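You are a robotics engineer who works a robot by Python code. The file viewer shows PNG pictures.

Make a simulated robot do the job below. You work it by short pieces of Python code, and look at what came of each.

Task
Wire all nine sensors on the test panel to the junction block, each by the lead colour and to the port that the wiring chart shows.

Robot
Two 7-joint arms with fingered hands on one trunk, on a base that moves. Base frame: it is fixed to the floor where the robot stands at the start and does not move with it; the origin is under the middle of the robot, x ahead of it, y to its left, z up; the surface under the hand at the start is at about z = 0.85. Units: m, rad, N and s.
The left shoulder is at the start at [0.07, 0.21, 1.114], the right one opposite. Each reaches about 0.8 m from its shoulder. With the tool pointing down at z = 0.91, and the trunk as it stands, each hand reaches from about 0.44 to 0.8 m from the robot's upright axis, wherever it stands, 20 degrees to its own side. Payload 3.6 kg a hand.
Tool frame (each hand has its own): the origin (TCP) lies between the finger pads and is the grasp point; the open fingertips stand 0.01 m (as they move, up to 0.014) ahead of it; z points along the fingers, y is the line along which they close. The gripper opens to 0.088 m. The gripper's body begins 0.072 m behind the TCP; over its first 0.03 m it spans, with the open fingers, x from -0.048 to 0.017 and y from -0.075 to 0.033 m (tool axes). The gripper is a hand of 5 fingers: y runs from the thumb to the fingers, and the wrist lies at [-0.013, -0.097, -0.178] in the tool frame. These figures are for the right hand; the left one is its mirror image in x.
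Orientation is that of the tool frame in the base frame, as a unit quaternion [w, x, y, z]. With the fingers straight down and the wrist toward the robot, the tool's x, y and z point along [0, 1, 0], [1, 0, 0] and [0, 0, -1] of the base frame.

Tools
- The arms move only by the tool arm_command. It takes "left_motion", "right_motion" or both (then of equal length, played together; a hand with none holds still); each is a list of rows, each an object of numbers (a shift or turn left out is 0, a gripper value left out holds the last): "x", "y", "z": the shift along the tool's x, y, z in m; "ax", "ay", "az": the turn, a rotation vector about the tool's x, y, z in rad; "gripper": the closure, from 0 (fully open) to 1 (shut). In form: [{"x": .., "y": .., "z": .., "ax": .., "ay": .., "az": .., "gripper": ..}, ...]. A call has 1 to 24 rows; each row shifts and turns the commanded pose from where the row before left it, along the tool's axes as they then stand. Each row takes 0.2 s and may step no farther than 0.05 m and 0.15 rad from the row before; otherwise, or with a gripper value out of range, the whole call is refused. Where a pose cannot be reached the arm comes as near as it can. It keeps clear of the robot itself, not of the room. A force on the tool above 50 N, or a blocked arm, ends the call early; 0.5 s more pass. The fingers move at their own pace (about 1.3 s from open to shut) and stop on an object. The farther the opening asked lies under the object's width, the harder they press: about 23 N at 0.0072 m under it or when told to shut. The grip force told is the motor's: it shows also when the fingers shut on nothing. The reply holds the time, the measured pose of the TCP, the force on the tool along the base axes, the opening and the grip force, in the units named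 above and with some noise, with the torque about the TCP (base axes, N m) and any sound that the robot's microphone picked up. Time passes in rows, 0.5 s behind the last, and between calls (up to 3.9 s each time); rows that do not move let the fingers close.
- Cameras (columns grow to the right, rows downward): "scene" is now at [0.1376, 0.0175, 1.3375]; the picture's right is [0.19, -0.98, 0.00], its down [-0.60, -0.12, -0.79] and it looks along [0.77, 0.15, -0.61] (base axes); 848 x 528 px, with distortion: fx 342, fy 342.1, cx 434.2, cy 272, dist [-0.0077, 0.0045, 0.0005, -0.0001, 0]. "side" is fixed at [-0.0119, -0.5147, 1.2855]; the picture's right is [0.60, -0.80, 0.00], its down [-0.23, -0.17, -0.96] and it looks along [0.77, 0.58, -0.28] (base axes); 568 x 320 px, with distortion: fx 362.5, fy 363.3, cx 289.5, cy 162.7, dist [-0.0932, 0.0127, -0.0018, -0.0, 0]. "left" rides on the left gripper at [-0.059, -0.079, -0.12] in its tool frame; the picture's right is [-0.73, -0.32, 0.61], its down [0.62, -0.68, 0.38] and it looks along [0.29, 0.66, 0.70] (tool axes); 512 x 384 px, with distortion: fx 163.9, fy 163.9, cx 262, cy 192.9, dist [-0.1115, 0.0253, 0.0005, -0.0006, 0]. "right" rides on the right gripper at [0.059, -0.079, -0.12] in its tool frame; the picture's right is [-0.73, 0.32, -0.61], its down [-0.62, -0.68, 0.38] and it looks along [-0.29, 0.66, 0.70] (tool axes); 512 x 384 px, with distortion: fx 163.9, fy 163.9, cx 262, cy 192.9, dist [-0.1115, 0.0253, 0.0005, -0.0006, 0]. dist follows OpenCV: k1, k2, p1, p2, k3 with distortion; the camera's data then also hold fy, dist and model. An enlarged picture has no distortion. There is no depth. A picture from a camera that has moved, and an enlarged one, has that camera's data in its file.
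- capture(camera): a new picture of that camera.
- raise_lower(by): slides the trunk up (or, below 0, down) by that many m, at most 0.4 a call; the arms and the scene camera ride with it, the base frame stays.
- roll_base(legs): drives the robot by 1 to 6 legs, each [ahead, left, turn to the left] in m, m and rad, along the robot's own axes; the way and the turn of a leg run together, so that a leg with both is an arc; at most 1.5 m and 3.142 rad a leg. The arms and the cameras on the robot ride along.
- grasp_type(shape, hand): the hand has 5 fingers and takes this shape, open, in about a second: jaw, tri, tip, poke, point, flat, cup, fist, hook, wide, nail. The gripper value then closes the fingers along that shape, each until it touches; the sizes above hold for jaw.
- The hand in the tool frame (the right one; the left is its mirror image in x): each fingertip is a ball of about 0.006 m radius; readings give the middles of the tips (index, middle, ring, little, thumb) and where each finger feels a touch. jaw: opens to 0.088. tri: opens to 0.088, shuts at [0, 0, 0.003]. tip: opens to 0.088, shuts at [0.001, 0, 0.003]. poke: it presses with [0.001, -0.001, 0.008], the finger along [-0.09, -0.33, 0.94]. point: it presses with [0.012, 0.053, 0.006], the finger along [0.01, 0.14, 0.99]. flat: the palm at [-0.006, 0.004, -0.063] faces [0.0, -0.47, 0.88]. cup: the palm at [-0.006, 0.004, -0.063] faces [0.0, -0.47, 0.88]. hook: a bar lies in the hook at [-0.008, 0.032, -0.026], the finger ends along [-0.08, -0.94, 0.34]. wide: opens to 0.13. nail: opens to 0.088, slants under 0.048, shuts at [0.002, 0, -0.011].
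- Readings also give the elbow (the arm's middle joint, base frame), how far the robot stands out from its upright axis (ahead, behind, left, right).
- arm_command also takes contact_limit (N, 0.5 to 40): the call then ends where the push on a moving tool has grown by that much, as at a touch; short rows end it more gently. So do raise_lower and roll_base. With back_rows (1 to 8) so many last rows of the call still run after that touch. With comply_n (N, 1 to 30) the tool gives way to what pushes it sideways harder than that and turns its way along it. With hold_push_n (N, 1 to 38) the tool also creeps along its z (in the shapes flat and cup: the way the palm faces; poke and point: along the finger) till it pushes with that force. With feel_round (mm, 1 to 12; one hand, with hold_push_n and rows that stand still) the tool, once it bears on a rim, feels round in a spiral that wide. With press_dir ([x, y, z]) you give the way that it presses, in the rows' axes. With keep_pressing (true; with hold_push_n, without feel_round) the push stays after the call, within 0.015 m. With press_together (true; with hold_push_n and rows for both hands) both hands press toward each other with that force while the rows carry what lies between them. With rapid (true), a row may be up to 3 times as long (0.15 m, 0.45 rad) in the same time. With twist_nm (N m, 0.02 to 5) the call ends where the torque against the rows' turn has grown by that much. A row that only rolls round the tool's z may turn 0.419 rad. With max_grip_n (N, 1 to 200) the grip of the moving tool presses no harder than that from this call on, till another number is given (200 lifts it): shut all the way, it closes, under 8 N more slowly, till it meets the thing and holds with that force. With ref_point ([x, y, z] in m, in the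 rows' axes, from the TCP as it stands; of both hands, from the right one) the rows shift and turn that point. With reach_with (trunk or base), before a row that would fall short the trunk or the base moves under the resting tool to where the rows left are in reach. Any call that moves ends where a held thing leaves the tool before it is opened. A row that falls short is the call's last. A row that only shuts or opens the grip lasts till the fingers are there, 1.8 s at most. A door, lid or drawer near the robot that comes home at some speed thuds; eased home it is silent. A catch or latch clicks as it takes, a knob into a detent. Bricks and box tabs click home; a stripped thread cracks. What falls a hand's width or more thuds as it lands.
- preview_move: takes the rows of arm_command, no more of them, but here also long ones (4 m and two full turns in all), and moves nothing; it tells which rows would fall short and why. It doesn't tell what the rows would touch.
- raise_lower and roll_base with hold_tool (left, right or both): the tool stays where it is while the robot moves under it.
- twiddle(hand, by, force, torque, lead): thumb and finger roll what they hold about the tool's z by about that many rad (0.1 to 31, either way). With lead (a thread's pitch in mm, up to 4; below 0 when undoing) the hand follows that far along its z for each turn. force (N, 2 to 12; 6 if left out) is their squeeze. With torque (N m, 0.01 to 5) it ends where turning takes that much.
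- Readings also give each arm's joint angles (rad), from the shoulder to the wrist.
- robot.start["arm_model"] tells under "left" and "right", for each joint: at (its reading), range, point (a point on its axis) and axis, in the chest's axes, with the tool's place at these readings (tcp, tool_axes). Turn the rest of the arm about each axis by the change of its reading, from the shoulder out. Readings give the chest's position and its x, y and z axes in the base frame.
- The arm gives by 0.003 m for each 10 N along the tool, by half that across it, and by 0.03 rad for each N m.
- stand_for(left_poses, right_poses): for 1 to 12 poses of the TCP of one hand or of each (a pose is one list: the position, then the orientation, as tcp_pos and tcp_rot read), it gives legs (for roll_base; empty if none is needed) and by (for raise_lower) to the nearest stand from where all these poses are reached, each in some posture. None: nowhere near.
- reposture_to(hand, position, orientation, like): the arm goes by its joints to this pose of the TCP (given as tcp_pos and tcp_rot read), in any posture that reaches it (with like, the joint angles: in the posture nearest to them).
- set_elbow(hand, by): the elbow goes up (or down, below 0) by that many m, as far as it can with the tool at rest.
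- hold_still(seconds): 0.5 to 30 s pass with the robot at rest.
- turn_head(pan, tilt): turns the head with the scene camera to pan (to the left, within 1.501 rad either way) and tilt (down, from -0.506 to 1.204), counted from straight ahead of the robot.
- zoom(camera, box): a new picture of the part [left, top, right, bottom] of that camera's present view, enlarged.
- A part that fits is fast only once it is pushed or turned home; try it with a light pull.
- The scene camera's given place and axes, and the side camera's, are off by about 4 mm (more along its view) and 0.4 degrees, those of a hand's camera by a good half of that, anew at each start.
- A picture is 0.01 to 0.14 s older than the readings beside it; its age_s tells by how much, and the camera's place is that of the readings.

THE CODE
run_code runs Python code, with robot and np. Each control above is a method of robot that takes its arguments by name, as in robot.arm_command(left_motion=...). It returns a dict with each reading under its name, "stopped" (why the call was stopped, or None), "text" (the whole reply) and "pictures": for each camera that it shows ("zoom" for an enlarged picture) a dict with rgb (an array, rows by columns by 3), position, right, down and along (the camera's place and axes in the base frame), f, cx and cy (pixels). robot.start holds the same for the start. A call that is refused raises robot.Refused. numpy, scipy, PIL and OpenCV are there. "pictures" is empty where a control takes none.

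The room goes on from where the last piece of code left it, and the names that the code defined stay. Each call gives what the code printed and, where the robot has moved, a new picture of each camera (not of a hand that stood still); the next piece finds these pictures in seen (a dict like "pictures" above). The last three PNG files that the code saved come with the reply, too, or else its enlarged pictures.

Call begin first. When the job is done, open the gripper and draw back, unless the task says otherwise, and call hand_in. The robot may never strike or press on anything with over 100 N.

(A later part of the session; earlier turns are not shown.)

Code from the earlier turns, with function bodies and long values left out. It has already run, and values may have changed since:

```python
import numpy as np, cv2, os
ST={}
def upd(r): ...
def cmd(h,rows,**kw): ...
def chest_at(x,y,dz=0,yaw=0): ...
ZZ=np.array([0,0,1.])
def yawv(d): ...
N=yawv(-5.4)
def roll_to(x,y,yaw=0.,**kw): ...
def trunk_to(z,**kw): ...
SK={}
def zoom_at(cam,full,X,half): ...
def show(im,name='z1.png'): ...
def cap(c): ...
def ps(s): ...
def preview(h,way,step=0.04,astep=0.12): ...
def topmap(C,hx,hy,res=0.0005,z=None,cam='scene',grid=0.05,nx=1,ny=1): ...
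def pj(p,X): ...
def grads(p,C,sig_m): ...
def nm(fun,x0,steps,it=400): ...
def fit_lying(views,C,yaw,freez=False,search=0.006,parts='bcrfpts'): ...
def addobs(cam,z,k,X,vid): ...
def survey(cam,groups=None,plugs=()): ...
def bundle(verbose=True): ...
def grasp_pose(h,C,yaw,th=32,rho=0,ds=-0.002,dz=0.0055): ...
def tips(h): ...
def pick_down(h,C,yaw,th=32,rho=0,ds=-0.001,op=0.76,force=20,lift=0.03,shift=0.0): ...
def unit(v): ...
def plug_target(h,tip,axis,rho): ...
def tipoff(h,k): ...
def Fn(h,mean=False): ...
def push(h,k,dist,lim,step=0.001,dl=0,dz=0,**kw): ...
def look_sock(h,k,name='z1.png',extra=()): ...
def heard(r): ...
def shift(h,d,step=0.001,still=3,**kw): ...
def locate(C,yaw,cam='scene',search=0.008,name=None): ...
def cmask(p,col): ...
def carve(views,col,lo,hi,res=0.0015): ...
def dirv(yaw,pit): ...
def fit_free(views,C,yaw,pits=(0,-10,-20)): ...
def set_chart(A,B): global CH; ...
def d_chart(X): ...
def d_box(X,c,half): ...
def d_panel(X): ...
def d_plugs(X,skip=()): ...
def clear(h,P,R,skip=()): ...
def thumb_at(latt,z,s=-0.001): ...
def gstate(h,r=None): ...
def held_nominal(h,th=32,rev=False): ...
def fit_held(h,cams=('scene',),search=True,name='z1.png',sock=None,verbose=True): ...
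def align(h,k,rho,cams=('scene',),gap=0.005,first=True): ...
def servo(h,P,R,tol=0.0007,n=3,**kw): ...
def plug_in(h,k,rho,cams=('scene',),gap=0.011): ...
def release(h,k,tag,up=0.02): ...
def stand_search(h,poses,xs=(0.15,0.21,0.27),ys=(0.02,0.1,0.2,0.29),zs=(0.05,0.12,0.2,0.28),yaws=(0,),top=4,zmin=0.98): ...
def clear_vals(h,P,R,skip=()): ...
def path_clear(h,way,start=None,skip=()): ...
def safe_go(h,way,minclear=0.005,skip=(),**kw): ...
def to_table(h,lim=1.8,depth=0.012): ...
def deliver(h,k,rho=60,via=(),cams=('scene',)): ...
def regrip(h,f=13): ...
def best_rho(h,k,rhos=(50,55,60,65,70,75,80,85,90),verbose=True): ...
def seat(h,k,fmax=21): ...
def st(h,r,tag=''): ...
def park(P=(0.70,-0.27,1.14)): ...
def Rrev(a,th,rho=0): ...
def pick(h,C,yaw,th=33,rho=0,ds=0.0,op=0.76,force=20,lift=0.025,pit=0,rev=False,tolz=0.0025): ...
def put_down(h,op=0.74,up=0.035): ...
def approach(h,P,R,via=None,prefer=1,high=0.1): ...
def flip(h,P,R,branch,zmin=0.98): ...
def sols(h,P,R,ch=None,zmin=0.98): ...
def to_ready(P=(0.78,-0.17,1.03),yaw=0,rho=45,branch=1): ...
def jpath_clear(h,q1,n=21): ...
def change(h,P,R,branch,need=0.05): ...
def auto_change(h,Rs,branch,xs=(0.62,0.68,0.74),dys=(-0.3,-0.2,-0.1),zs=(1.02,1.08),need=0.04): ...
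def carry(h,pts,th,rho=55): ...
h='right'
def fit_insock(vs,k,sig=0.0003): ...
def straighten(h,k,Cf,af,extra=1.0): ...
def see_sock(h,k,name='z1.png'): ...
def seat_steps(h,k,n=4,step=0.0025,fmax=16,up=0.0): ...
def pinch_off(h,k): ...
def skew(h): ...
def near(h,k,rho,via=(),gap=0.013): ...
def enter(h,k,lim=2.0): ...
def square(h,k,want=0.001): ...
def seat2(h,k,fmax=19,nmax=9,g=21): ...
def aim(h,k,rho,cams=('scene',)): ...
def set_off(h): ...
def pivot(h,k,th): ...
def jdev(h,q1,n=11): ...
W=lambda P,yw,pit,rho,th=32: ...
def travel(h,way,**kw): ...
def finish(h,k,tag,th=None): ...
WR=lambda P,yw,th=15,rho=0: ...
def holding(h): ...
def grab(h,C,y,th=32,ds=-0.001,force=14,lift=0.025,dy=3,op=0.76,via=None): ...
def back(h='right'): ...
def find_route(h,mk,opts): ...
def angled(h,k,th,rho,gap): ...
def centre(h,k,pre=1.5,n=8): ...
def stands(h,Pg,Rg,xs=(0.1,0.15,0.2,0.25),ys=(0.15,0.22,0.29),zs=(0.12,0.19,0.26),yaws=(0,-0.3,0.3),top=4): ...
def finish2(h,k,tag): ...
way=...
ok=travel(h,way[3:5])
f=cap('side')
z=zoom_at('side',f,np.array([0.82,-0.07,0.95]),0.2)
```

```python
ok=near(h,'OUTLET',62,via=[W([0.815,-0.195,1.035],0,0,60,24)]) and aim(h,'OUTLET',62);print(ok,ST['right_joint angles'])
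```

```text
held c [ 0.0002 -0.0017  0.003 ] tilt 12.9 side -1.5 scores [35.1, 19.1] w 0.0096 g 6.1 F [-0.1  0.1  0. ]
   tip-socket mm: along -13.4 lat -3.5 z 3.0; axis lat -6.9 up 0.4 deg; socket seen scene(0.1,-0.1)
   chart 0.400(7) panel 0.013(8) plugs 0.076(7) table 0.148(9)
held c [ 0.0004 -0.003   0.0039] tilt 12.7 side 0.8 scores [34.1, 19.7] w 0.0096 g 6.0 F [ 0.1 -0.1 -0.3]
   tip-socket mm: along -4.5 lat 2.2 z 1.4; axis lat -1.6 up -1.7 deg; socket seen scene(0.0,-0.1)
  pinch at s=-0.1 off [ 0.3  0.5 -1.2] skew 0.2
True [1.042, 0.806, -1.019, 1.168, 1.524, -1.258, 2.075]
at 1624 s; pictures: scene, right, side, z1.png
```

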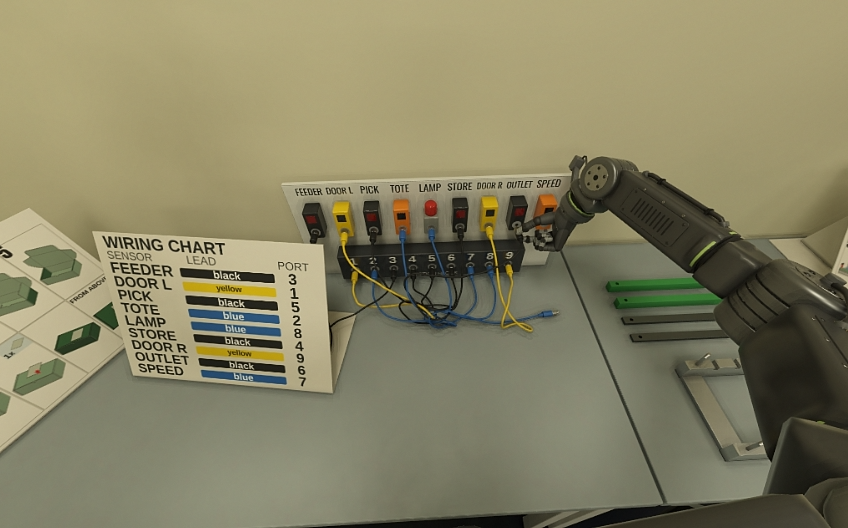

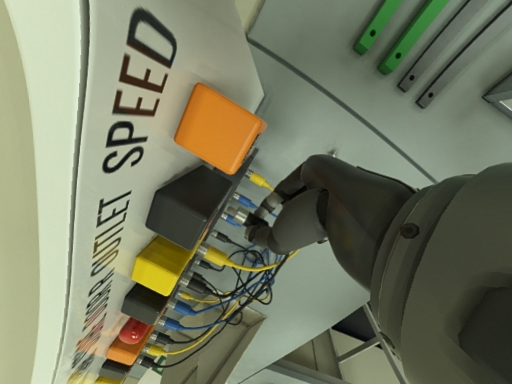

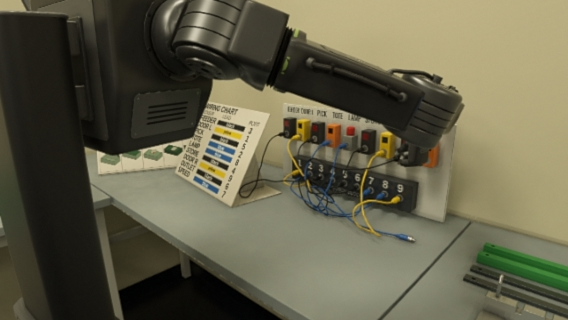

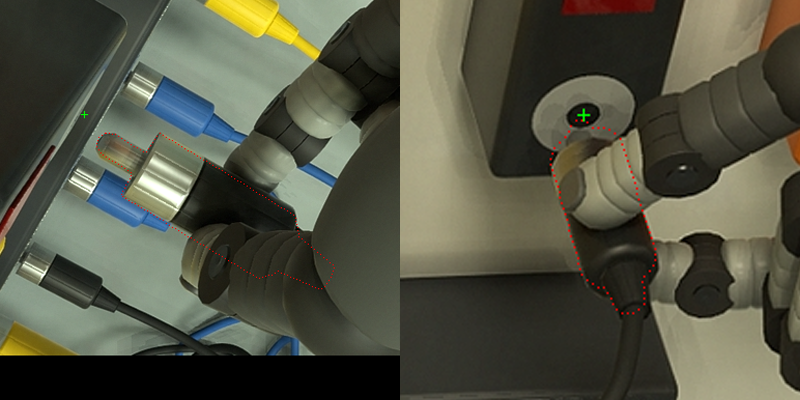

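```python
ok=finish2(h,'OUTLET','K34');print(ok)
```

```text
enter [-1.5  0.1 -0.6] [-0.1  0.2 -0.3] []
  enter [ 1.8  0.1 -0.3] [-0.1  0.3 -0.1] []
  enter [ 4.1 -0.3  0.1] [-1.2  0.1 -0.4] []
  enter [4.9 2.2 1. ] [-3.1 -0.2 -0.9] []
  centre [-25.8  -1.   -1.2] [-1.1  0.3  0.3]
  centre [-26.3   0.4  -0.1] [-0.9  0.1 -0.6]
in socket: depth 3.3 mm, yaw off 0.5, pitch -3.5, off 0.3 -0.2 score 61
  tips on plug [array([ 1.6, -4.6, -9.6]), array([1.1, 2.6, 6.7])]
  grip [-26.4  -0.    0.3] [-1.1  0.7 -0.6] skew -0.5 g 9.9
  seat [-24.   -1.    0.2] [-3.9 -0.1 -1.2] skew 1.4 w 0.0064 g 21.3 []  
  seat [-23.4   0.1   0.8] [-5.9 -0.6 -1.3] skew 0.5 w 0.0062 g 20.6 []  
  seat [-22.6  -0.4  -0.6] [-7.6 -0.6 -0.7] skew 1.4 w 0.0059 g 22.2 []  
  seat [-20.5  -0.6  -0.9] [-10.8  -0.9  -1. ] skew 1.3 w 0.0059 g 21.5 []  
  seat [-17.3  -0.4  -0.2] [-9.3 -0.9 -0.5] skew 0.3 w 0.0058 g 21.0 ['heard: snap']  
snap True
pull test [(np.float64(11.3), -5.1, []), (np.float64(10.6), -2.0, []), (np.float64(10.4), -0.2, []), (np.float64(7.4), 2.3, [])]
True
at 1649 s; pictures: scene, right, side, z1.png, z2.png
```

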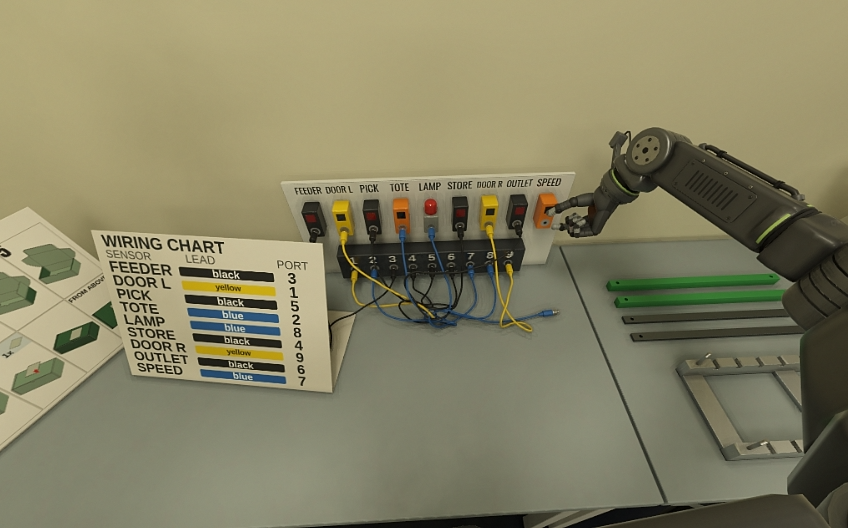

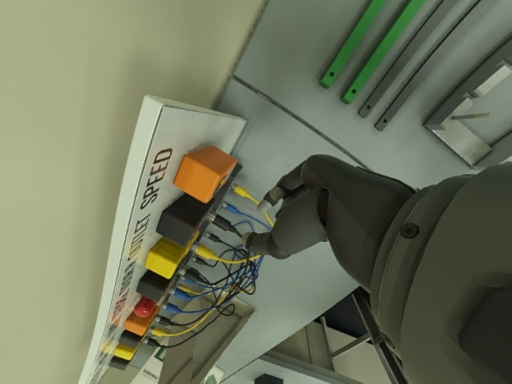

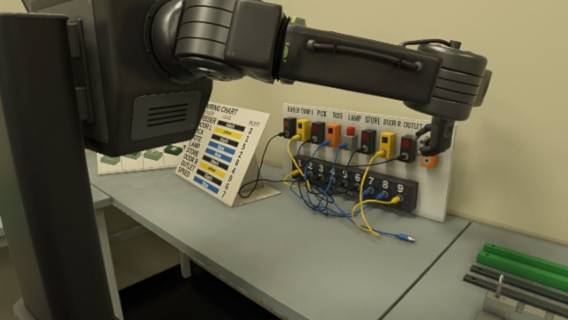

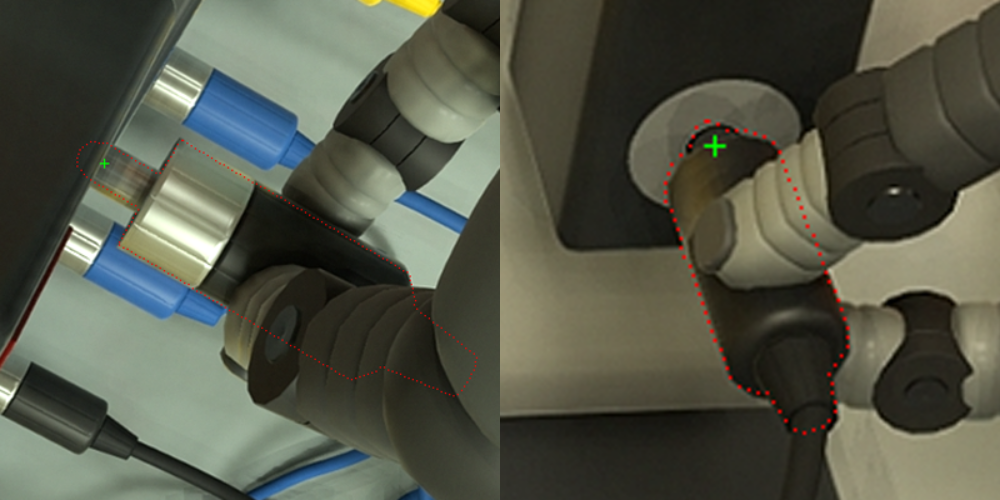

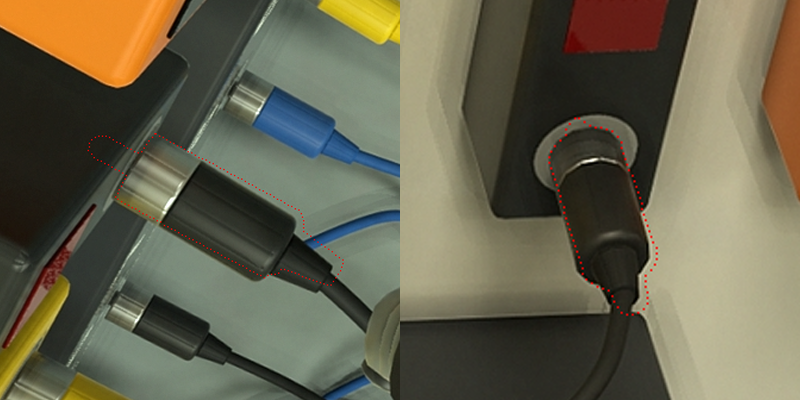

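```python
r=back(h);print(r and r['ok'])
cmd(h,[{'gripper':0.7}],max_grip_n=14)
C,y,s,im=locate([0.7835,-0.268],-87)
show(im,'z2.png')
show(topmap([0.82,-0.17],0.13,0.2,res=0.0004,nx=1,ny=2),'z1.png')
for th in (18,24):
    Rg=Rrev(yawv(y),th,0);Pg=C-Rg@np.array([0,0,0.0026]);print(th,ps(sols(h,Pg,Rg)),clear(h,Pg,Rg))
for yw in (0,20,35,50):
  for th in (10,20):
    Pg,Rg=WR([0.812,-0.288,0.86],yw,th);print(yw,th,ps(sols(h,Pg,Rg,chest_at(0.265,0.04,0.17))),clear(h,Pg,Rg))
```

```text
True
plug scene [ 0.7855 -0.265 ] yaw -85.9 score 31
18 [ 1.2  0.9 -1.9  1.6  0.3 -0.8  1.3] m0.59 psi110 | [ 1.3  0.9 -2.2  1.6 -2.8  0.8 -1.7] m0.06 psi119 chart 0.354(0) panel 0.081(8) plugs 0.055(8) table 0.025(8)
24 [ 1.3  0.8 -2.1  1.6  0.3 -0.9  1.3] m0.49 psi115 | [ 1.5  0.7 -2.4  1.6 -2.8  0.9 -1.6] m0.06 psi130 chart 0.344(0) panel 0.081(8) plugs 0.053(8) table 0.024(8)
0 10 [ 1.1  0.8 -1.7  0.9  2.4 -1.  -2. ] m0.43 psi105 | [ 1.3  0.8 -2.   0.9 -0.5  0.9  1.1] m0.49 psi119 chart 0.456(8) panel 0.062(10) plugs 0.055(10) table 0.028(8)
0 20 [ 1.   0.9 -1.5  1.1  2.3 -0.8 -2. ] m0.58 psi100 | [ 1.2  0.9 -1.9  1.1 -0.5  0.7  1. ] m0.68 psi115 chart 0.456(8) panel 0.069(10) plugs 0.058(10) table 0.025(8)
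20 10 [ 1.2  0.6 -2.1  0.5  2.7 -1.3 -2.4] m0.13 psi125 | [ 1.3  0.6 -2.4  0.5 -0.1  1.3  0.7] m0.15 psi140 chart 0.456(9) panel 0.067(10) plugs 0.051(10) table 0.028(8)
20 20 [ 1.1  0.8 -1.8  0.8  2.5 -1.1 -2.5] m0.29 psi110 | [ 1.3  0.7 -2.2  0.8 -0.2  1.1  0.5] m0.35 psi130 chart 0.457(9) panel 0.074(10) plugs 0.056(10) table 0.025(8)
35 10 none | none chart 0.454(10) panel 0.055(4) plugs 0.051(10) table 0.028(8)
35 20 [ 1.2  0.5 -2.1  0.4  2.8 -1.4 -2.8] m-0.00 psi130 | [ 1.2  0.5 -2.4  0.4 -0.   1.4  0.3] m0.00 psi145 chart 0.456(10) panel 0.078(5) plugs 0.058(10) table 0.025(8)
50 10 none | none chart 0.450(10) panel 0.030(3) plugs 0.055(10) table 0.028(8)
50 20 none | none chart 0.455(10) panel 0.060(3) plugs 0.063(10) table 0.025(8)
at 1652 s; pictures: scene, right, side, z2.png, z1.png
```

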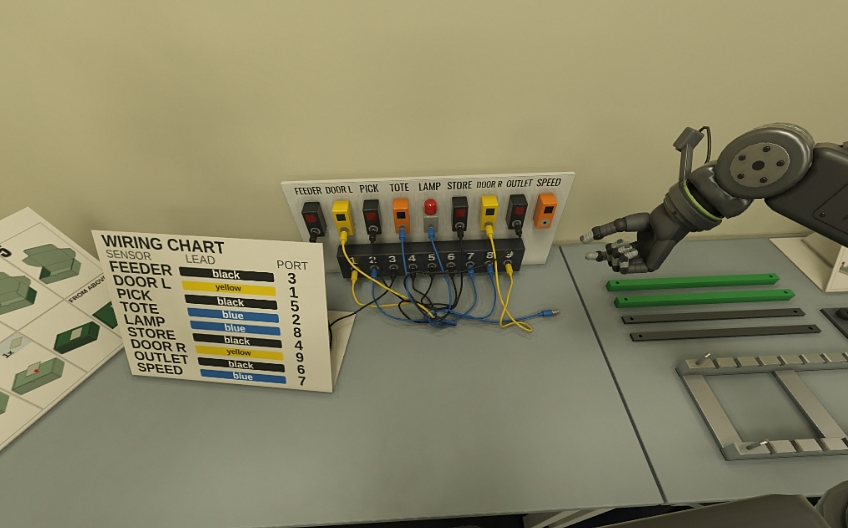

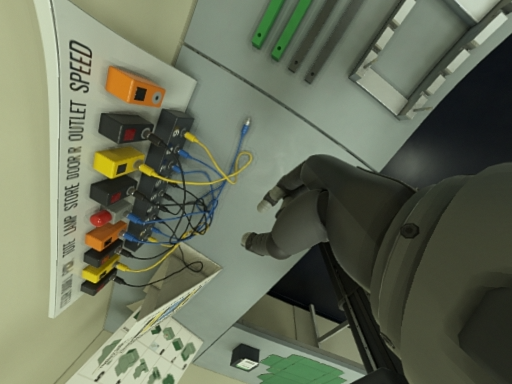

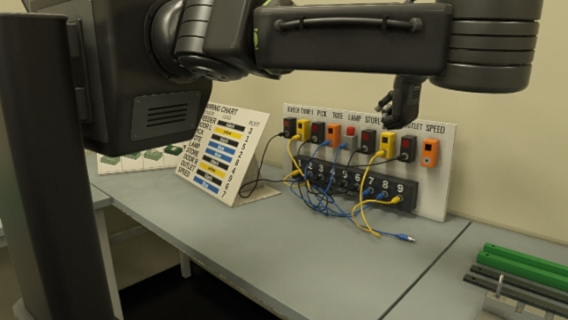

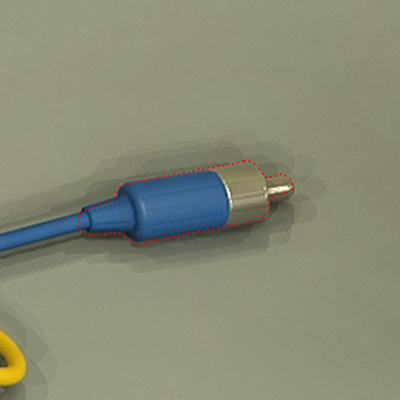

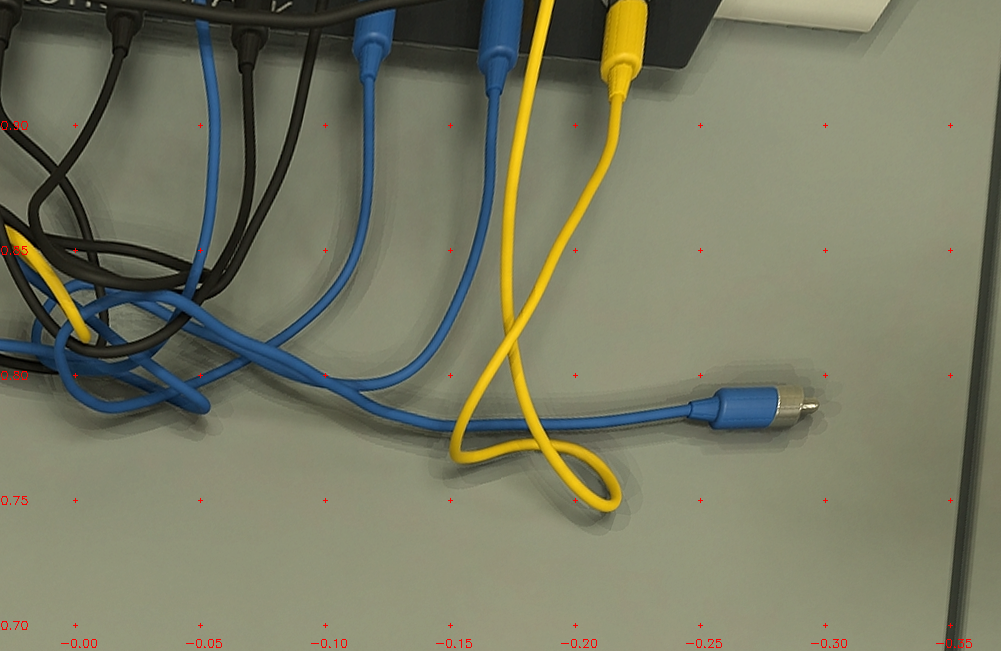

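```python
r=safe_go(h,[W([0.70,-0.25,1.08],45,0,20,15)],quiet=True)
roll_to(0.265,0.05);trunk_to(1.285)
C,y,s,im=locate(C,y,name='z2.png')
th=24
Rg=Rrev(yawv(y-3),th,0);Cg=C+yawv(y)*(-0.001);Pg=Cg-Rg@np.array([0,0,0.0026])
via=[WR([0.76,-0.28,1.0],-100,18),(Pg+ZZ*0.08,Rg),(Pg+ZZ*0.032,Rg)]
print(preview(h,via+[(Pg,Rg)]+[WR([0.80,-0.28,0.868],-40,24),WR([0.812,-0.285,0.868],0,24),WR([0.815,-0.285,0.868],25,24)])[:400]);print(path_clear(h,via))
```

```text
base [ 0.261   0.0486 -0.001 ] chest [0.2632, 0.0488, 1.3114] None
chest [0.2643, 0.0487, 1.2861] None
plug scene [ 0.7856 -0.2653] yaw -86.1 score 30
every row is in reach
right fingertips at the last pose, as now bent (base frame): [[0.809, -0.267, 0.864], [0.808, -0.292, 0.907], [0.818, -0.29, 0.919], [0.824, -0.289, 0.927], [0.825, -0.303, 0.865]]
[0.3351 0.0797 0.0515 0.0325]
at 1657 s; pictures: scene, right, left, side, z2.png
```

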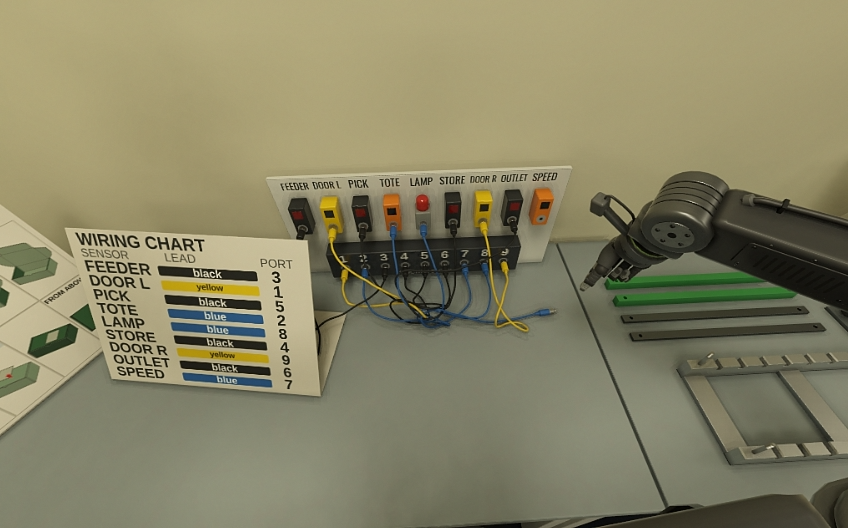

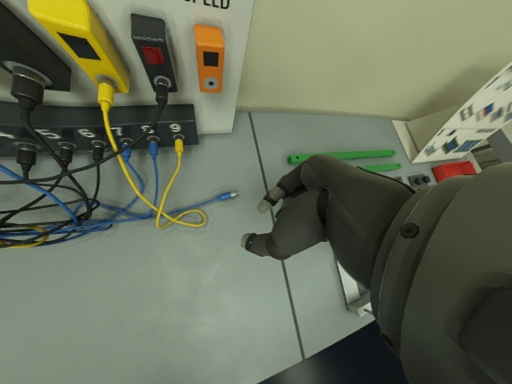

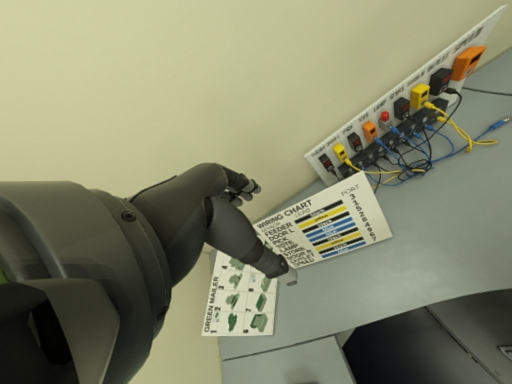

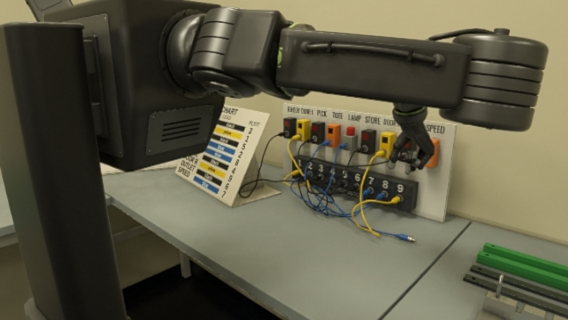

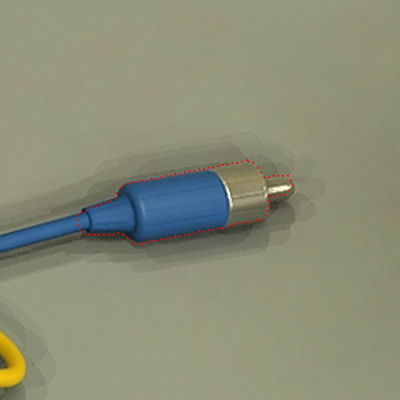

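```python
r=safe_go(h,via,grip=0.76,quiet=True)
ok=bool(r and r['ok']) and pick(h,Cg,y,th=th,force=14,lift=0.01,op=0.76,rev=True);print(ok,ST['right_joint angles'])
if ok: o=fit_held(h,('scene',))
```

```text
down: tips z [0.8575 0.8591] mid-plug mm (along,lat,z) [-1.  -1.   1.3] F [-0.3, 0.6, 2.2] touch [[0.0015, 0.0183, 0.0101], None, None, None, [0.0031, -0.0205, 0.0101]]
w 0.0057 g 14.0 F [1.8, -0.9, 3.9] tips [[0.0008, 0.0088, 0.0047], [-0.0068, -0.0027, -0.0452], [-0.0002, -0.0114, 0.0023]] touch [[0.002, 0.008, 0.0059], None, [-0.0002, -0.0069, 0.0019]]
True [0.974, 0.949, -1.599, 1.733, 0.271, -1.087, 1.073]
held c [-0.0032 -0.0022  0.0054] tilt 43.5 side -6.4 scores [10.6, 28.0] w 0.0067 g 6.1 F [-0.1 -0.2  0.1]
at 1669 s; pictures: scene, right, side, z1.png
```

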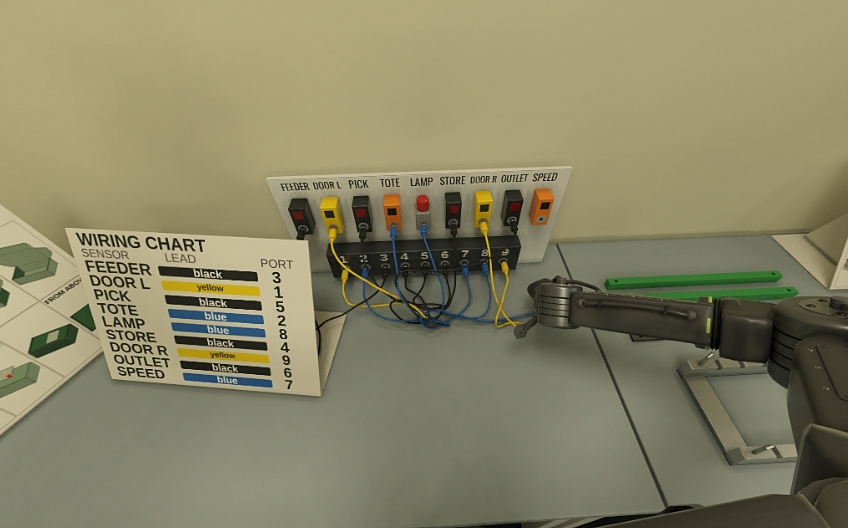

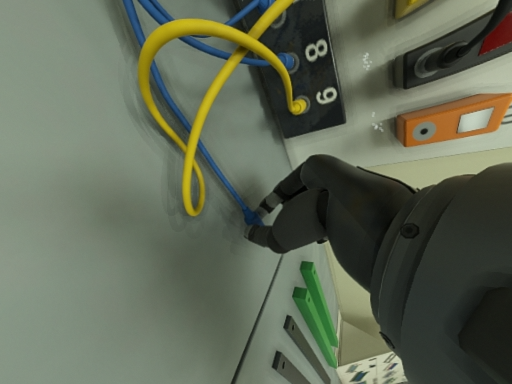

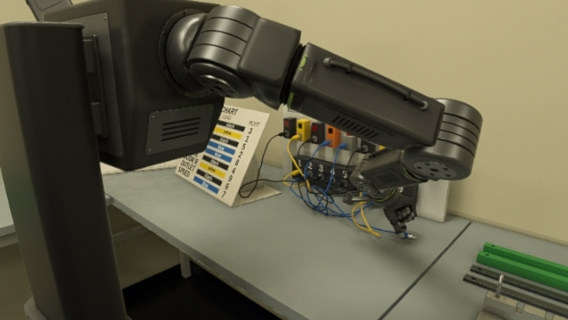

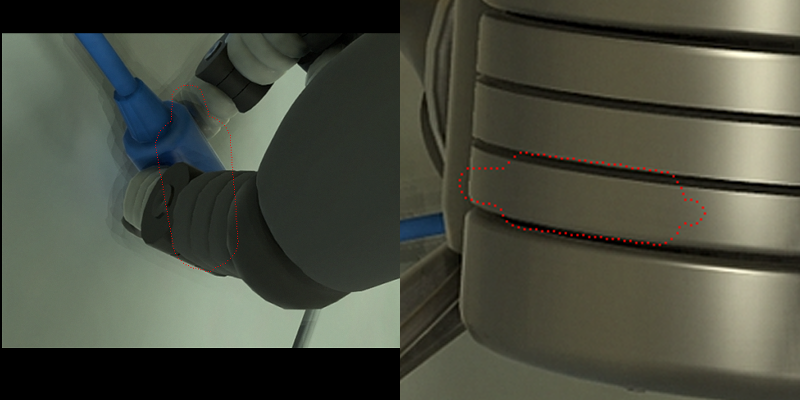

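```python
held_nominal(h,24,True)
ok=travel(h,[WR([0.787,-0.29,0.869],-84,24),WR([0.79,-0.315,0.869],-80,24)]);print(ok)
show(topmap([0.82,-0.13],0.13,0.2,res=0.0004,nx=1,ny=2),'z1.png')
```

```text
[ 0.785 -0.291  0.865] F [-0.3, 0.7, -0.7] w 0.0068 g 6.3  []
 [ 0.792 -0.314  0.871] F [0.6, 1.5, 0.1] w 0.0069 g 6.5  []
True
at 1670 s; pictures: scene, right, side, z1.png
```

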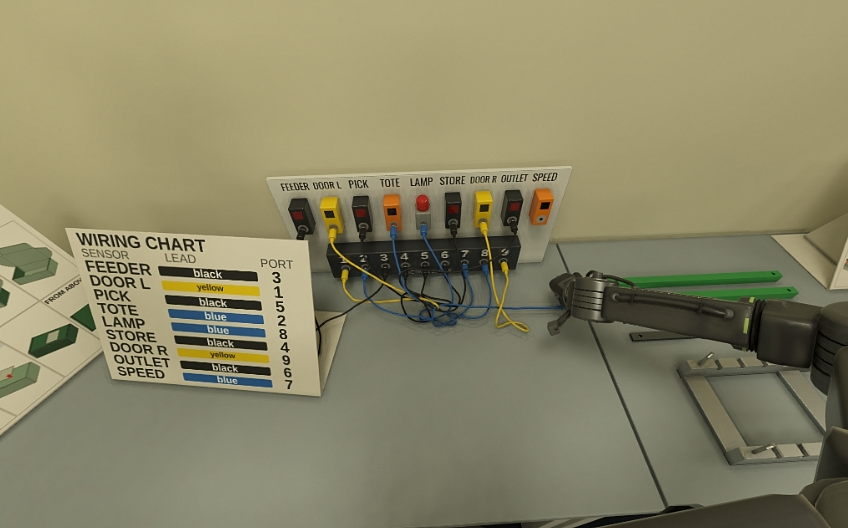

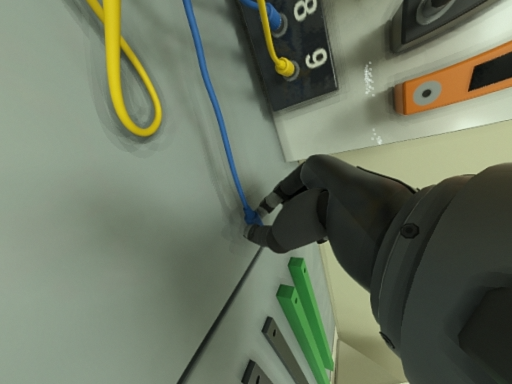

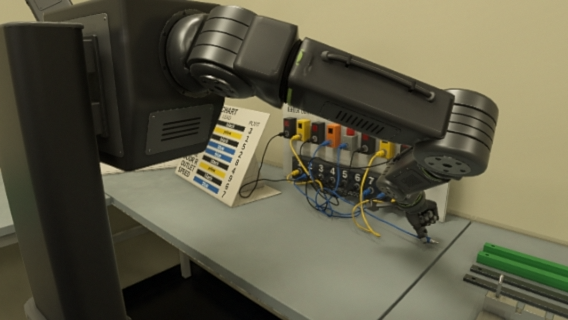

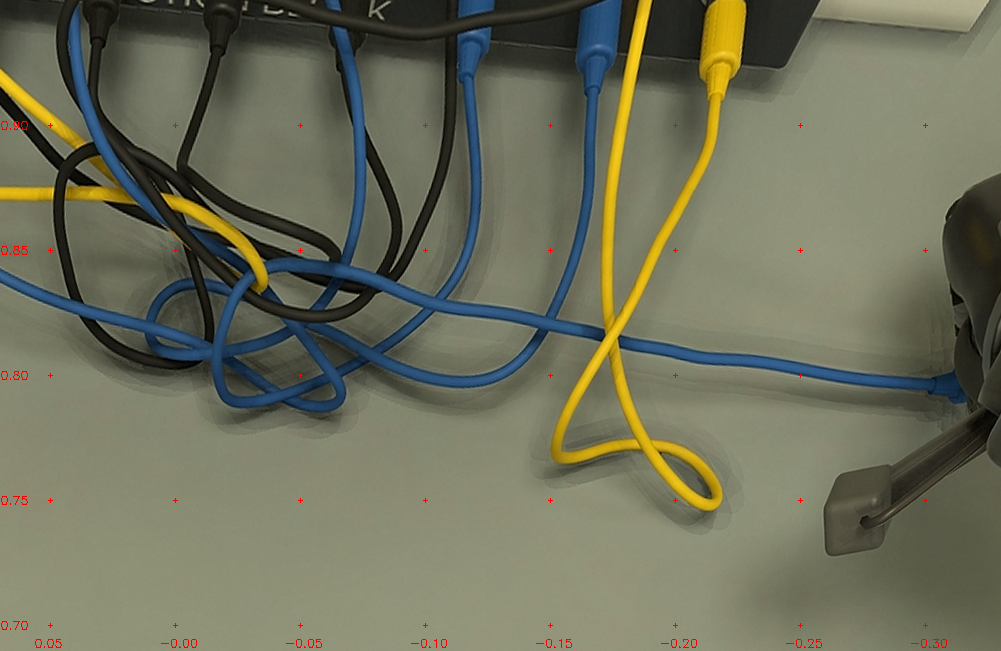

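```python
X=np.array([0.815,-0.035,0.88])
z=zoom_at('scene',cap('scene'),X,0.075);show(np.clip(z['rgb']*1.5,0,255).astype(np.uint8),'z1.png')
z=zoom_at('side',cap('side'),X,0.075);show(cv2.resize(np.clip(z['rgb']*1.5,0,255).astype(np.uint8),None,fx=1.7,fy=1.7,interpolation=cv2.INTER_CUBIC),'z2.png')
z=zoom_at('left',cap('left'),X,0.075);show(cv2.resize(np.clip(z['rgb']*1.5,0,255).astype(np.uint8),None,fx=1.7,fy=1.7,interpolation=cv2.INTER_CUBIC),'z3.png')
r=upd(robot.hold_still(seconds=1.0));print(ST['right_force'])
```

```text
[0.5, 1.5, -0.1]
at 1671 s; pictures: scene, side, z1.png, z2.png, z3.png
```

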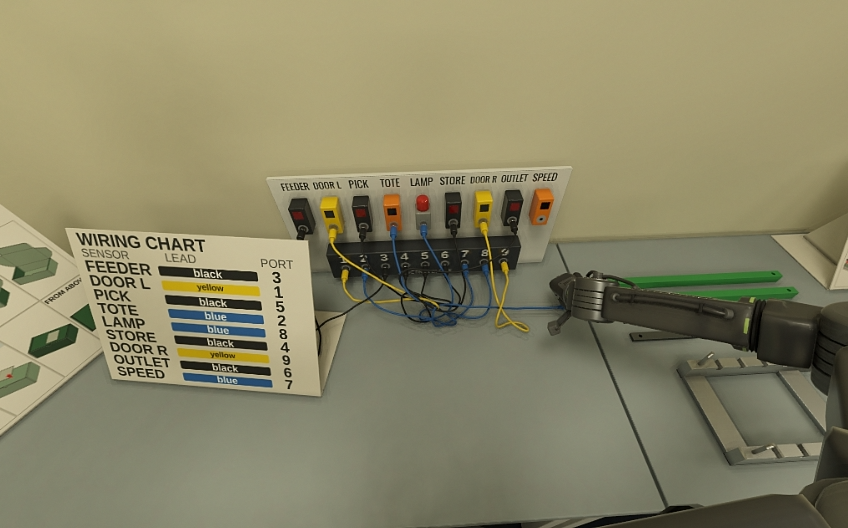

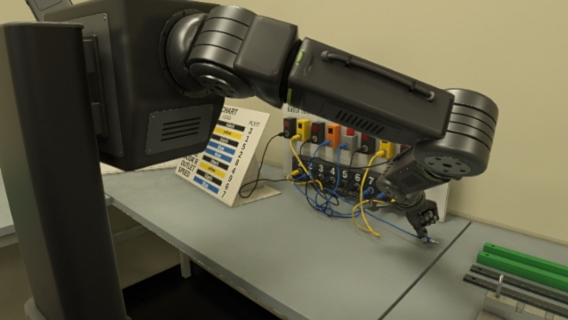

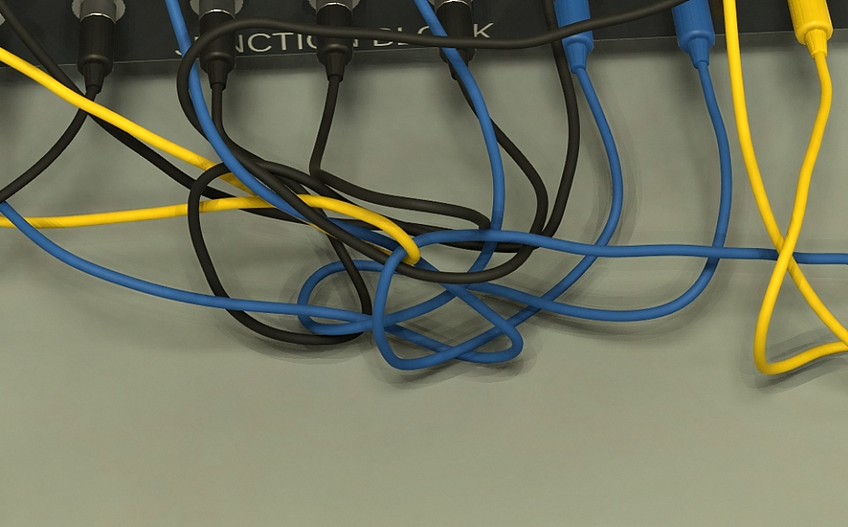

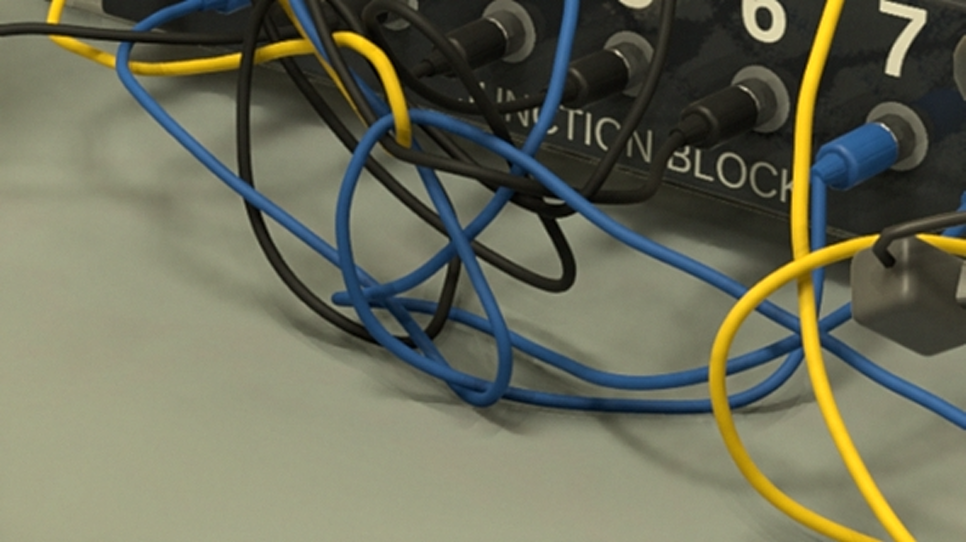

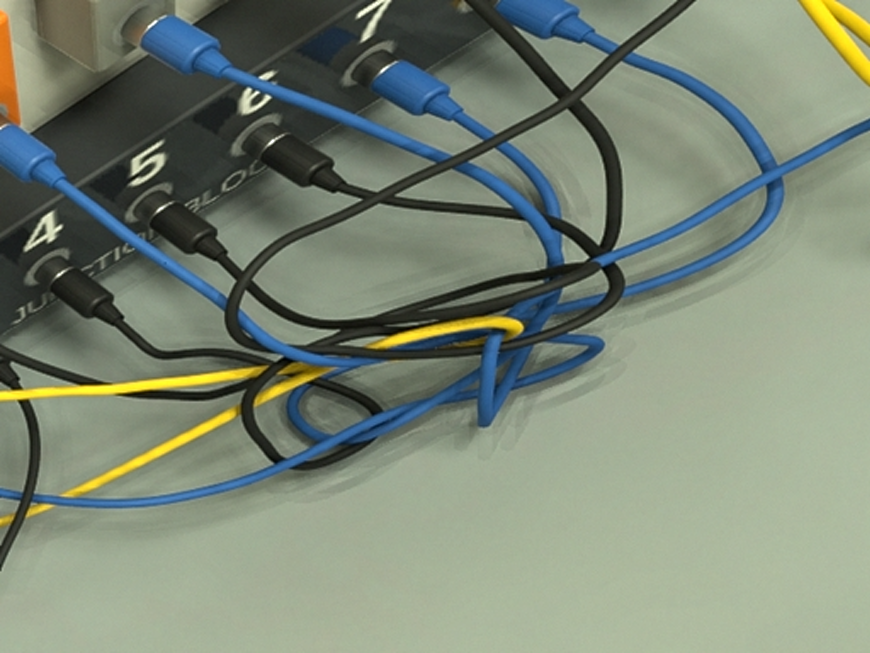

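```python
HK=np.array([0.82,-0.035,0.89])
def arcp(az,r,z): return np.r_[HK[:2]+r*yawv(az)[:2],z]
ok=travel(h,[WR([0.785,-0.30,0.872],-88,24)])
way=[WR(arcp(-110,0.262,0.885),-108,24),WR(arcp(-122,0.262,0.895),-120,22),WR(arcp(-135,0.26,0.905),-133,20),WR(arcp(-148,0.255,0.91),-146,18),WR(arcp(-160,0.255,0.91),-158,18),WR(arcp(-170,0.255,0.90),-168,18),WR(arcp(-170,0.255,0.86),-168,18)]
print(preview(h,way)[:700]);print(path_clear(h,way))
for w in way: print(w[0],ps(sols(h,*w)))
```

```text
[ 0.784 -0.301  0.872] F [-0.3, -0.2, -0.2] w 0.0069 g 6.6  []
right hand would fall short: row 7, 8, 9, 11 (row 7: joint 3, 6 at its end (1 is at the shoulder); short by 0.032 m and 0.122 rad; another posture of the arm reaches the last pose; with reach_with the robot looks for a place from which the rows are in reach)
right fingertips at the last pose, as now bent (base frame): [[0.571, -0.088, 0.856], [0.577, -0.075, 0.909], [0.566, -0.075, 0.919], [0.557, -0.076, 0.926], [0.567, -0.067, 0.858]]
[0.1729 0.0978 0.0836 0.0011]
[ 0.7304 -0.2812  0.885 ] [ 1.6  0.8 -2.4  1.9  0.6 -1.3  1.8] m0.14 psi125 | [ 1.6  0.8 -2.4  1.9 -2.6  1.3 -1.4] m0.14 psi125
[ 0.6812 -0.2572  0.895 ] [ 1.7  0.7 -2.6  2.   0.7 -1.4  2.1] m0.01 psi130 | [ 1.7  0.7 -2.6  2.  -2.4  1.4 -1. ] m0.01 psi130
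[ 0.6362 -0.2188  0.905 ] none | none
[ 0.6037 -0.1701  0.91  ] none | none
[ 0.5804 -0.1222  0.91  ] [ 1.8  0.1 -2.5  2.1  1.5 -1.3  2.9] m0.04 psi135 | [ 1.8  0.1 -2.5  2.1 -1.6  1.3 -0.2] m0.04 psi135
[ 0.5689 -0.0793  0.9   ] [ 1.8 -0.1 -2.6  1.9  1.8 -1.2  3. ] m-0.01 psi140 | [ 1.7 -0.  -2.5  1.9 -1.4  1.3 -0.1] m0.07 psi135
[ 0.5689 -0.0793  0.86  ] none | [ 1.6  0.  -2.5  1.8 -1.5  1.3 -0.1] m0.07 psi130
at 1672 s; pictures: scene, right, side
```

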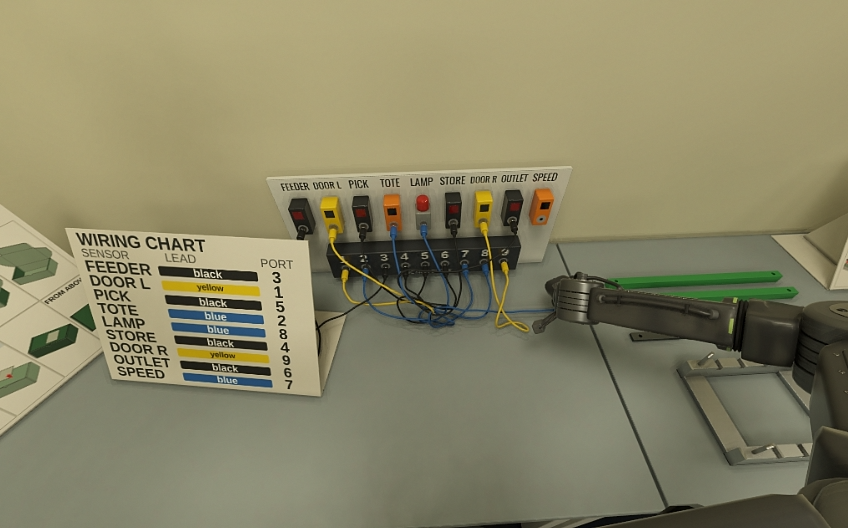

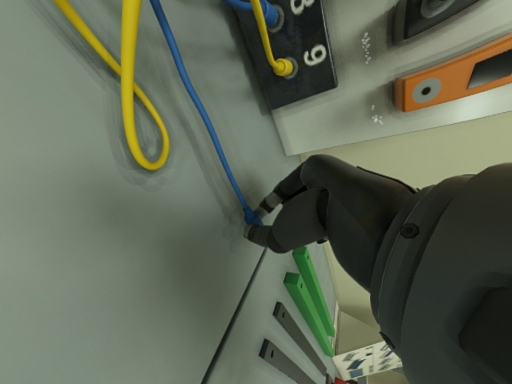

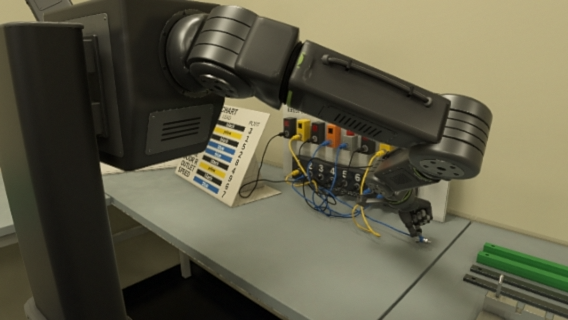

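```python
def mkway(lag,th2):
    return [WR(arcp(-96,0.265,0.872),-88,24),WR(arcp(-110,0.26,0.885),-110+lag*0.6,(24+th2)/2),WR(arcp(-122,0.257,0.895),-122+lag*0.8,th2),WR(arcp(-135,0.255,0.905),-135+lag,th2),WR(arcp(-148,0.25,0.91),-148+lag,th2),WR(arcp(-160,0.25,0.91),-160+lag,th2),WR(arcp(-172,0.25,0.90),-172+lag,th2),WR(arcp(-172,0.25,0.86),-172+lag,max(th2,14))]
res=[]
for bx,by in ((0.265,0.05),(0.265,0.15),(0.2,0.05),(0.2,0.15)):
  for dz in (0.17,0.24,0.30):
    for lag,th2 in ((0,8),(25,8),(25,16),(40,12)):
        ms=[]
        for w in mkway(lag,th2):
            s=sols(h,w[0],w[1],chest_at(bx,by,dz))[0];ms.append(-1 if s is None else s[1])
        res.append((min(ms),bx,by,dz,lag,th2,np.round(ms,2)))
res.sort(key=lambda r:-r[0])
for r_ in res[:12]: print(r_)
```

```text
(np.float64(0.07020516812406141), 0.2, 0.15, 0.3, 25, 8, array([0.24, 0.85, 0.79, 0.52, 0.24, 0.1 , 0.07, 0.1 ]))
(np.float64(0.056555691234721595), 0.2, 0.15, 0.3, 40, 12, array([0.24, 0.85, 0.87, 0.62, 0.3 , 0.11, 0.06, 0.08]))
(np.float64(0.05229810996475681), 0.2, 0.15, 0.3, 0, 8, array([0.24, 0.71, 0.57, 0.32, 0.14, 0.08, 0.05, 0.12]))
(np.float64(0.05116669339537472), 0.2, 0.05, 0.3, 25, 8, array([0.57, 0.65, 0.55, 0.3 , 0.11, 0.06, 0.05, 0.07]))
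(np.float64(0.048547935445810264), 0.2, 0.15, 0.3, 25, 16, array([0.24, 0.81, 0.63, 0.38, 0.16, 0.06, 0.05, 0.1 ]))
(np.float64(0.04644993789677376), 0.2, 0.05, 0.3, 25, 16, array([0.57, 0.58, 0.41, 0.2 , 0.08, 0.05, 0.06, 0.06]))
(np.float64(0.036175183569603586), 0.2, 0.05, 0.24, 25, 16, array([0.68, 0.49, 0.33, 0.14, 0.04, 0.04, 0.06, 0.04]))
(np.float64(0.03492322460529662), 0.2, 0.05, 0.3, 40, 12, array([0.57, 0.72, 0.62, 0.38, 0.14, 0.05, 0.03, 0.08]))
(np.float64(0.030986361019153197), 0.2, 0.15, 0.24, 25, 16, array([0.7 , 0.69, 0.55, 0.31, 0.09, 0.03, 0.04, 0.03]))
(np.float64(0.024491044232580972), 0.2, 0.05, 0.24, 25, 8, array([0.68, 0.54, 0.47, 0.24, 0.07, 0.02, 0.04, 0.05]))
(np.float64(0.022105072874842868), 0.2, 0.15, 0.24, 0, 8, array([0.7 , 0.6 , 0.45, 0.21, 0.08, 0.05, 0.02, 0.07]))
(np.float64(0.019009629881831414), 0.2, 0.05, 0.17, 25, 16, array([0.56, 0.41, 0.26, 0.09, 0.02, 0.04, 0.06, 0.04]))
at 1672 s; pictures: none, as the robot has not moved
```

```python
res=[]
for bx,by in ((0.14,0.05),(0.14,0.15),(0.08,0.05),(0.08,0.15),(0.08,0.25)):
  for dz in (0.17,0.24):
    for lag,th2 in ((0,12),(20,14)):
        ms=[]
        for w in mkway(lag,th2):
            s=sols(h,w[0],w[1],chest_at(bx,by,dz))[0];ms.append(-1 if s is None else s[1])
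        res.append((min(ms[3:]),bx,by,dz,lag,th2,np.round(ms,2)))
res.sort(key=lambda r:-r[0])
for r_ in res[:14]: print(r_)
```

```text
(np.float64(0.17120727601522612), 0.08, 0.25, 0.24, 20, 14, array([-1.  , -1.  ,  0.44,  0.67,  0.41,  0.25,  0.17,  0.2 ]))
(np.float64(0.11902728494419912), 0.08, 0.15, 0.24, 20, 14, array([-1.  ,  0.16,  0.71,  0.47,  0.26,  0.15,  0.12,  0.15]))
(np.float64(0.11722511508823574), 0.08, 0.25, 0.24, 0, 12, array([-1.  , -1.  ,  0.36,  0.52,  0.31,  0.2 ,  0.12,  0.15]))
(np.float64(0.10954261342423388), 0.08, 0.25, 0.17, 20, 14, array([-1.  , -1.  ,  0.76,  0.53,  0.32,  0.18,  0.11,  0.15]))
(np.float64(0.09345634221583943), 0.08, 0.15, 0.24, 0, 12, array([-1.  , -1.  ,  0.6 ,  0.35,  0.19,  0.13,  0.09,  0.1 ]))
(np.float64(0.08549476000972067), 0.14, 0.15, 0.24, 20, 14, array([-1.  ,  0.78,  0.61,  0.38,  0.2 ,  0.09,  0.09,  0.1 ]))
(np.float64(0.08106053907144206), 0.08, 0.15, 0.17, 20, 14, array([-1.  ,  0.63,  0.59,  0.38,  0.2 ,  0.13,  0.08,  0.09]))
(np.float64(0.07224565077578382), 0.14, 0.15, 0.24, 0, 12, array([-1.  ,  0.65,  0.48,  0.27,  0.13,  0.1 ,  0.07,  0.1 ]))
(np.float64(0.0715074838159897), 0.08, 0.05, 0.24, 20, 14, array([-1.  ,  0.49,  0.53,  0.35,  0.2 ,  0.14,  0.07,  0.11]))
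(np.float64(0.06814221122617914), 0.08, 0.25, 0.17, 0, 12, array([-1.  , -1.  ,  0.63,  0.41,  0.23,  0.13,  0.07,  0.1 ]))
(np.float64(0.06532956174314886), 0.14, 0.05, 0.24, 20, 14, array([0.43, 0.58, 0.44, 0.24, 0.11, 0.09, 0.07, 0.08]))
(np.float64(0.06073917159613118), 0.14, 0.05, 0.17, 20, 14, array([0.67, 0.48, 0.35, 0.17, 0.1 , 0.07, 0.06, 0.07]))
(np.float64(0.05668452732552076), 0.14, 0.05, 0.24, 0, 12, array([0.43, 0.49, 0.35, 0.18, 0.12, 0.07, 0.06, 0.07]))
(np.float64(0.054032164915029934), 0.08, 0.05, 0.17, 20, 14, array([-1.  ,  0.59,  0.46,  0.27,  0.15,  0.1 ,  0.05,  0.09]))
at 1672 s; pictures: none, as the robot has not moved
```

```python
way=mkway(18,14)
ok=travel(h,[WR(arcp(-102,0.26,0.88),-94,21)])
roll_to(0.2,0.13,hold_tool='right');trunk_to(1.35,hold_tool='right');print(holding(h),ST['right_joint angles'])
ok=ok and holding(h) and travel(h,way[1:3]);print(ok)
z=zoom_at('scene',cap('scene'),np.array([0.77,-0.15,0.88]),0.15);show(np.clip(z['rgb']*1.4,0,255).astype(np.uint8),'z1.png')
```

```text
[ 0.767 -0.29   0.88 ] F [0.3, -0.4, 0.8] w 0.0065 g 6.4  []
base [ 0.2009  0.1281 -0.    ] chest [0.2041, 0.1279, 1.2871] None
chest [0.2047, 0.1281, 1.3473] None
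True [0.918, 0.895, -1.546, 1.237, 0.382, -0.726, 1.002]
 [ 0.73  -0.279  0.886] F [-0.5, -0.2, -0.5] w 0.0048 g 6.9  []
 [ 0.683 -0.253  0.896] F [-0.2, 0.3, 0.2] w 0.0053 g 6.2  []
True
at 1681 s; pictures: scene, right, left, side, z1.png
```

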